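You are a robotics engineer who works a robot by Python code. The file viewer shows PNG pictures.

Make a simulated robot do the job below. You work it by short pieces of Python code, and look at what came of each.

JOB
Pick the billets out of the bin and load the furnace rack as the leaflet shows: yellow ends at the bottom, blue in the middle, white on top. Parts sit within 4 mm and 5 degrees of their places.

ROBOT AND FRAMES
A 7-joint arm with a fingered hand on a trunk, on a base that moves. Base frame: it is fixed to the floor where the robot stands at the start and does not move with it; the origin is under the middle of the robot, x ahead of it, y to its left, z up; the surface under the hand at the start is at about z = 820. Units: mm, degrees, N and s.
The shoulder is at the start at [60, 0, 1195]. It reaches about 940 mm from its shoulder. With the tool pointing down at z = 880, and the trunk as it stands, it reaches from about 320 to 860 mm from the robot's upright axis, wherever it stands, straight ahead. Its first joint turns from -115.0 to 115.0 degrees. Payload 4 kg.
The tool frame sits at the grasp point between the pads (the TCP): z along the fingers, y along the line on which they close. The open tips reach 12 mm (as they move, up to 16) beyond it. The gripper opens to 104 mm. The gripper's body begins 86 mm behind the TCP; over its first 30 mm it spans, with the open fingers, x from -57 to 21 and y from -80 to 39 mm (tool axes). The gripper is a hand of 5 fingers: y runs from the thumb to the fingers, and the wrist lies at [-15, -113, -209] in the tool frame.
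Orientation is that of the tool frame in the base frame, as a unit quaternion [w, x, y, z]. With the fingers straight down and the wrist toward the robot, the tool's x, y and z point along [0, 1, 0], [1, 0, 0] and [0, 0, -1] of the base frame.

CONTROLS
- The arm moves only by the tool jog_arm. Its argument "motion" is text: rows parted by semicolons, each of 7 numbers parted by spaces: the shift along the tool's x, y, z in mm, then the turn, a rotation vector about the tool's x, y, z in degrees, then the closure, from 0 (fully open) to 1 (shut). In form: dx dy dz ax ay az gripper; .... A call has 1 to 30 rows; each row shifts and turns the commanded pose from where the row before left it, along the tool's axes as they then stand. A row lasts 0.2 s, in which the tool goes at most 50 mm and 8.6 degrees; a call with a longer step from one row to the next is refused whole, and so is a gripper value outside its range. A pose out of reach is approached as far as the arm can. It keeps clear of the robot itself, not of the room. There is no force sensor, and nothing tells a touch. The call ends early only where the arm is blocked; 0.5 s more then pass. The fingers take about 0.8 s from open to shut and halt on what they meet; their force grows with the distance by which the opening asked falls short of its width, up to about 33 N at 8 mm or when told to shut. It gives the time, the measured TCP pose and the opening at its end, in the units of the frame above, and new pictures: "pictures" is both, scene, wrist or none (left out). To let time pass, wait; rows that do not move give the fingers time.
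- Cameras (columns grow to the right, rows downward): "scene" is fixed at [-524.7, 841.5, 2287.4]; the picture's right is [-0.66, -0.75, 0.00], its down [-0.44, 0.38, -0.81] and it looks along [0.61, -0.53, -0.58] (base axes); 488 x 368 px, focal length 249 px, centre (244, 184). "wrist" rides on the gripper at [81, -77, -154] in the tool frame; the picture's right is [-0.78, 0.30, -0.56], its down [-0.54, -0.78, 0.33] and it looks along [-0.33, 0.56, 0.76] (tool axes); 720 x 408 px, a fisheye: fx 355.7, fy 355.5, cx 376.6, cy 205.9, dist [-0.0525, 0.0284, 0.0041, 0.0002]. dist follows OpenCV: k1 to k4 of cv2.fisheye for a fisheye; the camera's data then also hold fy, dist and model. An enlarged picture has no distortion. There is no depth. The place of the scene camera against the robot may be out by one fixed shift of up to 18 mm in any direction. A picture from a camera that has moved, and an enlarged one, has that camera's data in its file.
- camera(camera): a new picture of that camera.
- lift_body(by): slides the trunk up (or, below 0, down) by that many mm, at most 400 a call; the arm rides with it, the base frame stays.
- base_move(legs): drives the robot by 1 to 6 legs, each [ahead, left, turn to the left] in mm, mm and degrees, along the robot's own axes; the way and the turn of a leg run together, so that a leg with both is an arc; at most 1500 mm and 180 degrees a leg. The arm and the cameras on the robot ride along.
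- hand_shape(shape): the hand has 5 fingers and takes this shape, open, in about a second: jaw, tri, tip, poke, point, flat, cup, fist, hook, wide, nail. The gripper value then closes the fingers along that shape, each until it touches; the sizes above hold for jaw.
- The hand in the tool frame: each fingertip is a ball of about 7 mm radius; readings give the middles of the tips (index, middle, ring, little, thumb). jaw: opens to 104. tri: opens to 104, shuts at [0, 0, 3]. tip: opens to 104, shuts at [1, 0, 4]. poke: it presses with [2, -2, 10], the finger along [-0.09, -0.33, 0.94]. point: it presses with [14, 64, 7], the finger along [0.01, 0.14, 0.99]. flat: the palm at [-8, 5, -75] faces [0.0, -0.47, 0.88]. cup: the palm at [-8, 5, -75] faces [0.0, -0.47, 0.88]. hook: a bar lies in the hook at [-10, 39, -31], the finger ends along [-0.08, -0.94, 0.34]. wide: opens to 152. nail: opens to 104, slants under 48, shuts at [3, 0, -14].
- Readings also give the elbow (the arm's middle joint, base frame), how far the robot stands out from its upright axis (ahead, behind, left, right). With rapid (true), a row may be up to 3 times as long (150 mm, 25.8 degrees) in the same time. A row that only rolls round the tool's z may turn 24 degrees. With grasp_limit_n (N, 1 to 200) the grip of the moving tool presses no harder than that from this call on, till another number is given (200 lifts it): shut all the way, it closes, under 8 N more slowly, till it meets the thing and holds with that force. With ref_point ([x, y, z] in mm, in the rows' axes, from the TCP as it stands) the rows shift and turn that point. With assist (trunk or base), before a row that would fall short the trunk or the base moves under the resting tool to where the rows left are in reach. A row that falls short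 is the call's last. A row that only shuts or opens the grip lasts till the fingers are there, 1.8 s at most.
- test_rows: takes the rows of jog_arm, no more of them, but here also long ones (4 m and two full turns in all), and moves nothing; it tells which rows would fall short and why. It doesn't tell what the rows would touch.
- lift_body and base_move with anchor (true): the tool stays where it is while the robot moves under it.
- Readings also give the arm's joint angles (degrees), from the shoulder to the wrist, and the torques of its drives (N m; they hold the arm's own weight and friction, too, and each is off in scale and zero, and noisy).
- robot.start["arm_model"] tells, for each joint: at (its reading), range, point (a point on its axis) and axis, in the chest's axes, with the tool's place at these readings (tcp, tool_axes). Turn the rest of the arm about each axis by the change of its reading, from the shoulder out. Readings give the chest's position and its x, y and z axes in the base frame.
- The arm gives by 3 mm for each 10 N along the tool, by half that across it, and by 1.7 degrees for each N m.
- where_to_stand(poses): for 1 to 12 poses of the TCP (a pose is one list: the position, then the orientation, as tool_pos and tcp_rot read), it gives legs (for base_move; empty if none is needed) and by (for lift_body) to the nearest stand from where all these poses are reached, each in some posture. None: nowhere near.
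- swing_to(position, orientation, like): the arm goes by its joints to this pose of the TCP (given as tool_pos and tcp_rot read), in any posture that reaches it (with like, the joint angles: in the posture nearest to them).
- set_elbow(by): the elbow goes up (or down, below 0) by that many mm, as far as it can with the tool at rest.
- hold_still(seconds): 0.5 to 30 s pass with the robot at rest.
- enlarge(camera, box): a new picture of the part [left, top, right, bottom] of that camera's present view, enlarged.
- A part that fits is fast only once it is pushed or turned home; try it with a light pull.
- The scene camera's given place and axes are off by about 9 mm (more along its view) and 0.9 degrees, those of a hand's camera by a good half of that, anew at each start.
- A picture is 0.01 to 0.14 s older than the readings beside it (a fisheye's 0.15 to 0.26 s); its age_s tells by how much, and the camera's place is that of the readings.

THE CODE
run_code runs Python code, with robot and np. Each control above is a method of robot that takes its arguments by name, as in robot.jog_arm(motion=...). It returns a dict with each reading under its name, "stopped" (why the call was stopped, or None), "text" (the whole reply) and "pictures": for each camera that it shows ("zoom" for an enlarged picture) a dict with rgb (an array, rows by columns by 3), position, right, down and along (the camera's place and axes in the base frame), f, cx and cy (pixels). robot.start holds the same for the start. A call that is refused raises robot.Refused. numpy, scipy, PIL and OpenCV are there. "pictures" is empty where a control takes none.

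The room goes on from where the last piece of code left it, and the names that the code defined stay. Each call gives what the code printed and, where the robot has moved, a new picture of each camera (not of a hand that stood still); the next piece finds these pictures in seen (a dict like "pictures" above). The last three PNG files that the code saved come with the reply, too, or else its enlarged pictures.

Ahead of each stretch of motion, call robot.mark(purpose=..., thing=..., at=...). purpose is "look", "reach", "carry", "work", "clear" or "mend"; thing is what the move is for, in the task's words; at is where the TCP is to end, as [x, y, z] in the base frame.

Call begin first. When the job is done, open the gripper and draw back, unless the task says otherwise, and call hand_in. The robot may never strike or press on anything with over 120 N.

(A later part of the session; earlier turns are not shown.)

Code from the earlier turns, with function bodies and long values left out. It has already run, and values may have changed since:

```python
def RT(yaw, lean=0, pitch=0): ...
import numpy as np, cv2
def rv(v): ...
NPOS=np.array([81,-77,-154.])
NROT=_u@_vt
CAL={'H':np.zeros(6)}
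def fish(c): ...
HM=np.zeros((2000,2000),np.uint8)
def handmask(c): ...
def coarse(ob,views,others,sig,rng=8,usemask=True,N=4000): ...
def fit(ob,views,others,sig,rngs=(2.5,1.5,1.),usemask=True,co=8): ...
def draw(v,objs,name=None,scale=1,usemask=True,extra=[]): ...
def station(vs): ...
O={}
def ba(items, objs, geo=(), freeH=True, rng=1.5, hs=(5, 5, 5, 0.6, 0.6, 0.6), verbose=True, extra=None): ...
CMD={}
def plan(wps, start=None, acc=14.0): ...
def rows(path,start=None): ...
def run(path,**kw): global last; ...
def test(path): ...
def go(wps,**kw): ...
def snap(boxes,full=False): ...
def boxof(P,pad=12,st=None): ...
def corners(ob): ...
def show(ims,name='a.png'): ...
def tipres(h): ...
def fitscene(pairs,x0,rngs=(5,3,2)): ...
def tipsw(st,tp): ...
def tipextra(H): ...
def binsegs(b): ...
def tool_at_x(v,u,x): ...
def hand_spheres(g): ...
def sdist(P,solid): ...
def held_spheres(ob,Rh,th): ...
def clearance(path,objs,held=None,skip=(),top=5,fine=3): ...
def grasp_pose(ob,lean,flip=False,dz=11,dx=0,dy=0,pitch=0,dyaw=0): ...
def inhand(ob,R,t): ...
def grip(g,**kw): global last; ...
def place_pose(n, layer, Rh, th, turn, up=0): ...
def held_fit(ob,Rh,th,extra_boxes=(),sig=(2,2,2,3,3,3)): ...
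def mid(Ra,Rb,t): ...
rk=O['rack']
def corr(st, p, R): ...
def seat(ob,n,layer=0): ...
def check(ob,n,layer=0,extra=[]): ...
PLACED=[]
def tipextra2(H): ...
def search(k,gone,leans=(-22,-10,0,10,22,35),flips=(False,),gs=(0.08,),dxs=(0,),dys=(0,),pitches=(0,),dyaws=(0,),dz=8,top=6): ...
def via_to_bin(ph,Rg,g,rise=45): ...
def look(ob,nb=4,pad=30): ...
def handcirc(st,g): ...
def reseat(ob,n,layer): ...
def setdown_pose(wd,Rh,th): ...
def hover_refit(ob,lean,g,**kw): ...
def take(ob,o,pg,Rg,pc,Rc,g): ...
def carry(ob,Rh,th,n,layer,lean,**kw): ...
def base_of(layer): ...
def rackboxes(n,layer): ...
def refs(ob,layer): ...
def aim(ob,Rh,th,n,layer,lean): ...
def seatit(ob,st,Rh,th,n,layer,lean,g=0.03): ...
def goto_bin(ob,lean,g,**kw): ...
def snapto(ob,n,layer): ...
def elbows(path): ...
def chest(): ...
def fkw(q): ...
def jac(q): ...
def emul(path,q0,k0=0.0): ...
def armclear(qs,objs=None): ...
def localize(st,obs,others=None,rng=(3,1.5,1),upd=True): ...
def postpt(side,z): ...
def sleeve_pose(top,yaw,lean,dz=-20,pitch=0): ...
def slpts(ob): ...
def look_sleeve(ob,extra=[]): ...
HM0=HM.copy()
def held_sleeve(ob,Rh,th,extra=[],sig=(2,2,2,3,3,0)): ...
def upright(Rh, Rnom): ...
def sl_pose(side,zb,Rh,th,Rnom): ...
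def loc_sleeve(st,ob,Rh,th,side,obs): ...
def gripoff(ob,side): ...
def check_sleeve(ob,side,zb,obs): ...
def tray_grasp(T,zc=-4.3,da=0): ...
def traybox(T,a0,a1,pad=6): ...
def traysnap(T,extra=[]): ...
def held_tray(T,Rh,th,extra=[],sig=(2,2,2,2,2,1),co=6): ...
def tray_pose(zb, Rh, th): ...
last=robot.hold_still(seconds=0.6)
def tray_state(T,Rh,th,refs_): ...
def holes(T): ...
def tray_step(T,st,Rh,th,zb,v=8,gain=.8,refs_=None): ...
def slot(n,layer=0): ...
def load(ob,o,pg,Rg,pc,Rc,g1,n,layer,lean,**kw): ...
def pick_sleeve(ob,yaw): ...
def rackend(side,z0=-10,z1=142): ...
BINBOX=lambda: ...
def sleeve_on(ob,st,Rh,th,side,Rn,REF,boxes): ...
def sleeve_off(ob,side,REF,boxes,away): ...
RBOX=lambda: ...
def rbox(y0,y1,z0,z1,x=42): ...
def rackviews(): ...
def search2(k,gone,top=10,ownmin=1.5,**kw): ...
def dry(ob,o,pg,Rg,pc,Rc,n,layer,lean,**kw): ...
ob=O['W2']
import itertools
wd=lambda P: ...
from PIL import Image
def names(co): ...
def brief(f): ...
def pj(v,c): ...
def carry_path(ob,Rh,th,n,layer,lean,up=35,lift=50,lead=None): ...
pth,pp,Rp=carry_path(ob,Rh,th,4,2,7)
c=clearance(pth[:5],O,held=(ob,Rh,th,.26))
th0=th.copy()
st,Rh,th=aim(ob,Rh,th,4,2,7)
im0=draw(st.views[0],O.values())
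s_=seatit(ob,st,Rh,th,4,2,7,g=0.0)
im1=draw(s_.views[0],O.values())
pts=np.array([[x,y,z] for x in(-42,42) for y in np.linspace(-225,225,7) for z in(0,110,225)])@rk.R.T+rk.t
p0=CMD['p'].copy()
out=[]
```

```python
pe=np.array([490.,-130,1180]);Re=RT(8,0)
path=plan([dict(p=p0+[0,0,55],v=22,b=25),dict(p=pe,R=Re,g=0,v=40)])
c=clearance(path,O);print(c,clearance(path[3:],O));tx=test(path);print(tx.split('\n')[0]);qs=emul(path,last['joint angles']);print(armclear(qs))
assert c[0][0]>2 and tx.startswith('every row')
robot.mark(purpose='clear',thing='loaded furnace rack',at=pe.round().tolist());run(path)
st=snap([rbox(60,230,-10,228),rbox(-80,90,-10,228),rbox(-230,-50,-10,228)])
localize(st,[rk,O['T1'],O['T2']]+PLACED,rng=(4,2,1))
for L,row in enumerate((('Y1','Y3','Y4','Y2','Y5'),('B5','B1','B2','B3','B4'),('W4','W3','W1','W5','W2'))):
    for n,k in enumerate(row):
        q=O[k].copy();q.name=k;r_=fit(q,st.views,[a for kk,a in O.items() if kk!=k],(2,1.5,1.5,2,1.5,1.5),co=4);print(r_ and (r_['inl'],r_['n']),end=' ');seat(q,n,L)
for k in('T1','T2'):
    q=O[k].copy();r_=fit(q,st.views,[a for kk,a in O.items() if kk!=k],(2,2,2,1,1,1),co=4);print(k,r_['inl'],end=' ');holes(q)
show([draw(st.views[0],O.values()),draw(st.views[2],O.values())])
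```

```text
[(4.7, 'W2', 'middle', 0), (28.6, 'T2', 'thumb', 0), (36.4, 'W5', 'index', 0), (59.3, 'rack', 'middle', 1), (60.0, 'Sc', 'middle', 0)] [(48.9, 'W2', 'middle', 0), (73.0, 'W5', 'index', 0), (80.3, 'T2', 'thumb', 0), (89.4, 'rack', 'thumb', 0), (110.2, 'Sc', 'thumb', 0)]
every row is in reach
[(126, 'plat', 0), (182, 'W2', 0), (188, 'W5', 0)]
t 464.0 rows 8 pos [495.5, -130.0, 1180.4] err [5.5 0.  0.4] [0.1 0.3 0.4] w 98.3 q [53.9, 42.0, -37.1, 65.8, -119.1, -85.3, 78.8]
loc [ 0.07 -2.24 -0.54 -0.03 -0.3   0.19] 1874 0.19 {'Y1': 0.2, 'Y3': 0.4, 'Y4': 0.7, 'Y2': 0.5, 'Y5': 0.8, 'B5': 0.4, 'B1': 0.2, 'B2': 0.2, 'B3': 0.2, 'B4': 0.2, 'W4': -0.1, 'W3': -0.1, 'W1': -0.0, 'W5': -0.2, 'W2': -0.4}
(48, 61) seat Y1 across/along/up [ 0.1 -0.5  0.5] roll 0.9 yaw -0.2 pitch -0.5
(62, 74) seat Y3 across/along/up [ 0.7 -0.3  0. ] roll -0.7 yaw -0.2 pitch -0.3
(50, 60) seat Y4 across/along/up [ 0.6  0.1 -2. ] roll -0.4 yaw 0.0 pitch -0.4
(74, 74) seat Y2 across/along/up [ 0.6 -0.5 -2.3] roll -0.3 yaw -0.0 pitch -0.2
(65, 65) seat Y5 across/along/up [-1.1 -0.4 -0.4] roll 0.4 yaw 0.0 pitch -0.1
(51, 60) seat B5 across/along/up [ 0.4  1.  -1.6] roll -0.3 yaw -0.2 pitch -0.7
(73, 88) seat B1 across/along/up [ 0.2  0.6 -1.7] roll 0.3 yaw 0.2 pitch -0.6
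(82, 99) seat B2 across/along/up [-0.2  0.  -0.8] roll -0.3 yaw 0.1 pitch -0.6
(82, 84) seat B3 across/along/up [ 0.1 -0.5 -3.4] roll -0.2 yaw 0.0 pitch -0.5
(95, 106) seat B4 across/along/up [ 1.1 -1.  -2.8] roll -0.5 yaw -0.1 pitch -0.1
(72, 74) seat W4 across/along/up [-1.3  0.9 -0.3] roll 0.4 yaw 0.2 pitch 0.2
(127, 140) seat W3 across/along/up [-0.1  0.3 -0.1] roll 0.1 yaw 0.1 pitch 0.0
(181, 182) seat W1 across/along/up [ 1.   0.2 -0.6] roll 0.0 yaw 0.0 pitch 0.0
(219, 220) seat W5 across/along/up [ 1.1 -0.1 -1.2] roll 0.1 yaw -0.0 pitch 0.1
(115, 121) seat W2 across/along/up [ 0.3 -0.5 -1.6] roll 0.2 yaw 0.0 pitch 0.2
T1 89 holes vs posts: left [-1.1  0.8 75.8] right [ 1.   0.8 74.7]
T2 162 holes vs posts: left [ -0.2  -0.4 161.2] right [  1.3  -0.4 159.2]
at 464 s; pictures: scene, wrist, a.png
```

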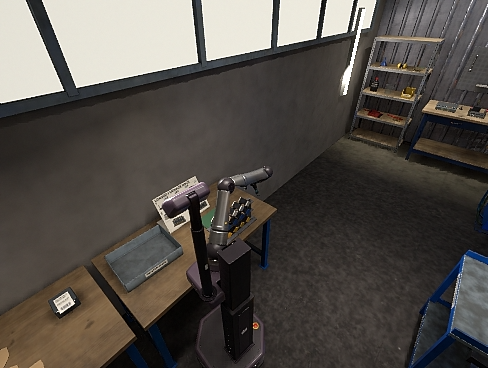

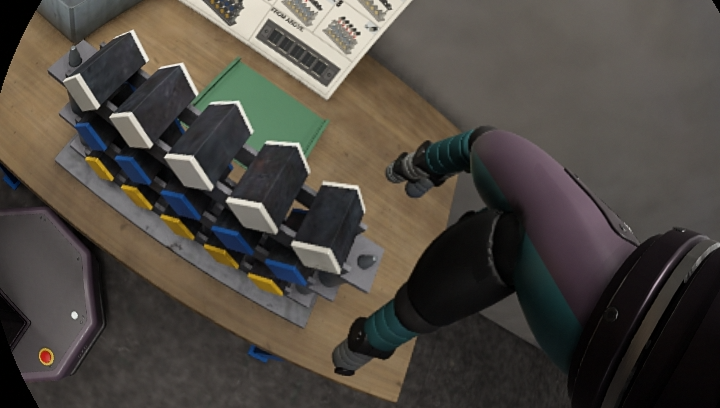

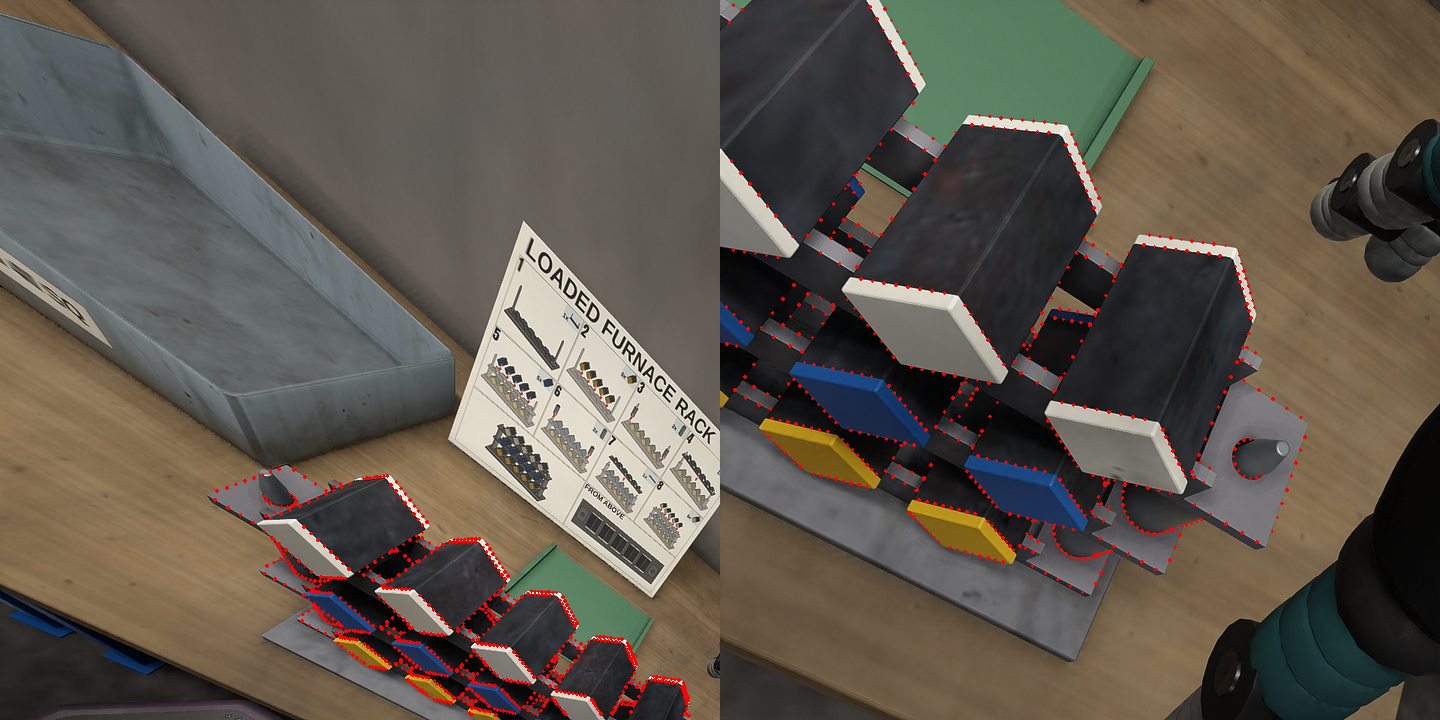

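```python
st=snap([[50,30,215,215],[130,70,300,270],[215,130,390,330]])
localize(st,[rk,O['T1'],O['T2']]+PLACED,rng=(4,2,1))
for L,row in enumerate((('Y1','Y3','Y4','Y2','Y5'),('B5','B1','B2','B3','B4'),('W4','W3','W1','W5','W2'))):
    for n,k in enumerate(row):
        q=O[k].copy();q.name=k;r_=fit(q,st.views,[a for kk,a in O.items() if kk!=k],(2,2,0.02,2,1.5,1.5),co=4);print(r_ and (r_['inl'],r_['n'],r_['med']),end=' ');seat(q,n,L)
a=robot.enlarge(camera='wrist',box=[45,10,405,345])['pictures']['zoom']['rgb'];b=robot.enlarge(camera='scene',box=[40,150,290,350])['pictures']['zoom']['rgb']
Image.fromarray(a).save('final_rack.png');Image.fromarray(b).save('final_scene.png')
Image.fromarray(robot.start['pictures']['scene']['rgb']).crop((40,150,290,350)).resize((750,600),Image.BICUBIC).save('start_scene.png')
```

```text
loc [ 0.21 -2.26 -0.6  -0.03 -0.26  0.18] 1593 0.1 {'Y1': -0.1, 'Y3': -0.2, 'Y4': -0.2, 'Y2': -0.1, 'Y5': -0.1, 'B5': -0.1, 'B1': -0.0, 'B2': -0.1, 'B3': -0.0, 'B4': 0.0, 'W4': 0.1, 'W3': 0.0, 'W1': 0.0, 'W5': -0.0, 'W2': 0.0}
(34, 36, 0.08) seat Y1 across/along/up [ 0.1 -0.1 -0. ] roll 0.3 yaw -0.0 pitch -0.3
(74, 74, 0.1) seat Y3 across/along/up [ 0.5 -0.2 -0. ] roll -0.4 yaw -0.1 pitch -0.1
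(80, 80, 0.1) seat Y4 across/along/up [-0.1 -0.1 -0. ] roll -0.2 yaw 0.1 pitch -0.0
(79, 81, 0.09) seat Y2 across/along/up [-0.1 -0.4 -0. ] roll 0.1 yaw -0.0 pitch -0.0
(51, 51, 0.01) seat Y5 across/along/up [-1.3 -0.4 -0. ] roll 0.5 yaw 0.1 pitch 0.1
(44, 48, 0.09) seat B5 across/along/up [-0.2  0.1 -0. ] roll 0.0 yaw -0.1 pitch -0.1
(83, 87, 0.1) seat B1 across/along/up [-0.4  0.4 -0. ] roll 0.6 yaw 0.4 pitch 0.0
(85, 87, 0.1) seat B2 across/along/up [-0.5 -0.1 -0. ] roll 0.2 yaw 0.2 pitch -0.2
(77, 81, 0.07) seat B3 across/along/up [-0.9 -0.3 -0. ] roll -0.1 yaw -0.0 pitch -0.0
(73, 82, 0.1) seat B4 across/along/up [ 0.1 -0.6 -0. ] roll -1.0 yaw -0.2 pitch 0.0
(60, 60, 0.02) seat W4 across/along/up [-1.4  0.7 -0. ] roll 0.1 yaw -0.1 pitch 0.1
(129, 130, 0.09) seat W3 across/along/up [-0.2  0.2 -0. ] roll 0.0 yaw -0.0 pitch -0.0
(132, 132, 0.1) seat W1 across/along/up [ 0.7  0.1 -0. ] roll -0.1 yaw 0.0 pitch -0.0
(142, 144, 0.12) seat W5 across/along/up [ 0.4 -0.  -0. ] roll 0.2 yaw 0.0 pitch -0.2
(79, 86, 0.19) seat W2 across/along/up [-0.6 -0.  -0. ] roll 0.3 yaw 0.1 pitch -0.3
at 464 s; pictures: final_rack.png, final_scene.png, start_scene.png
```

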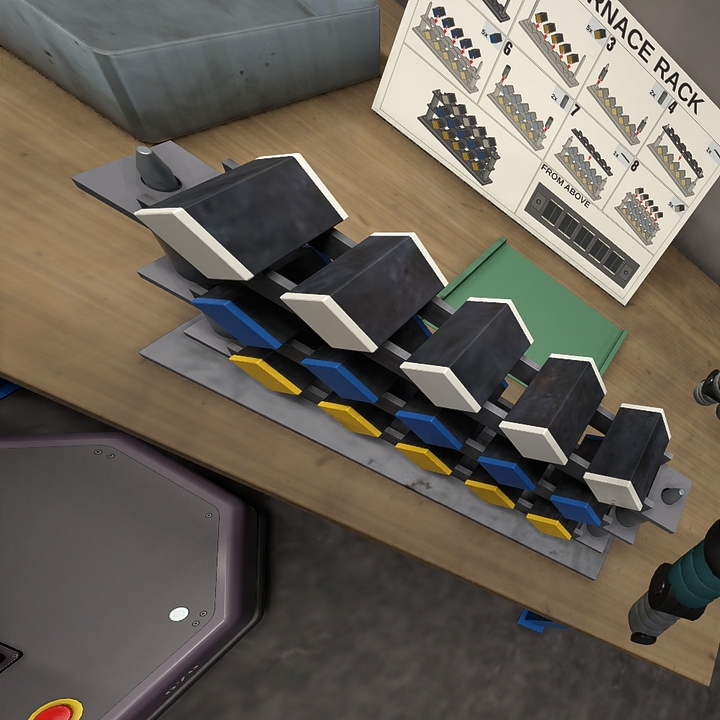

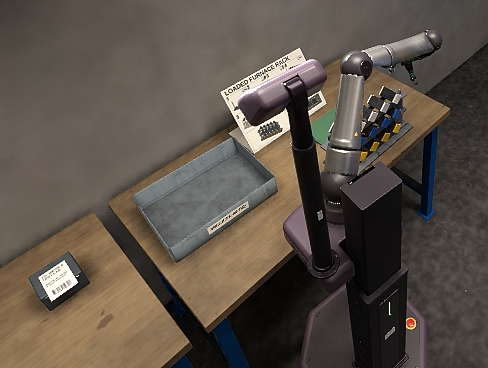

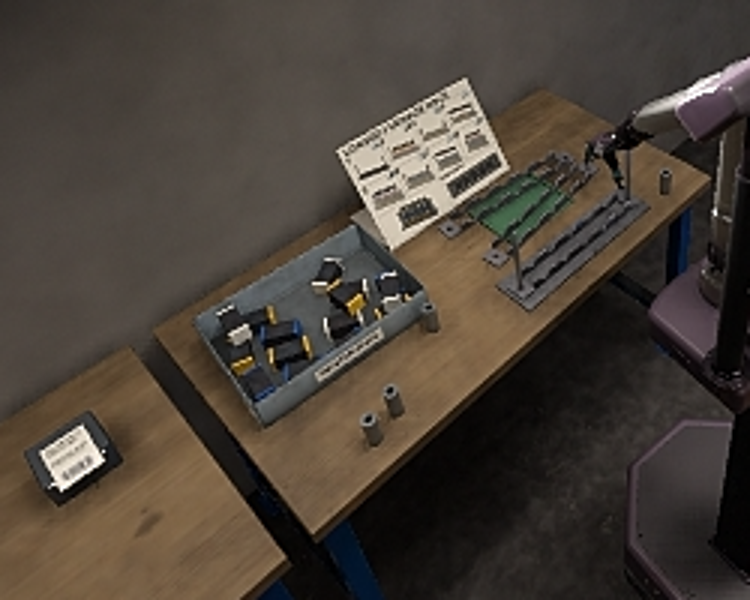

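Request:
hand_in()

```text
Handed in.
```

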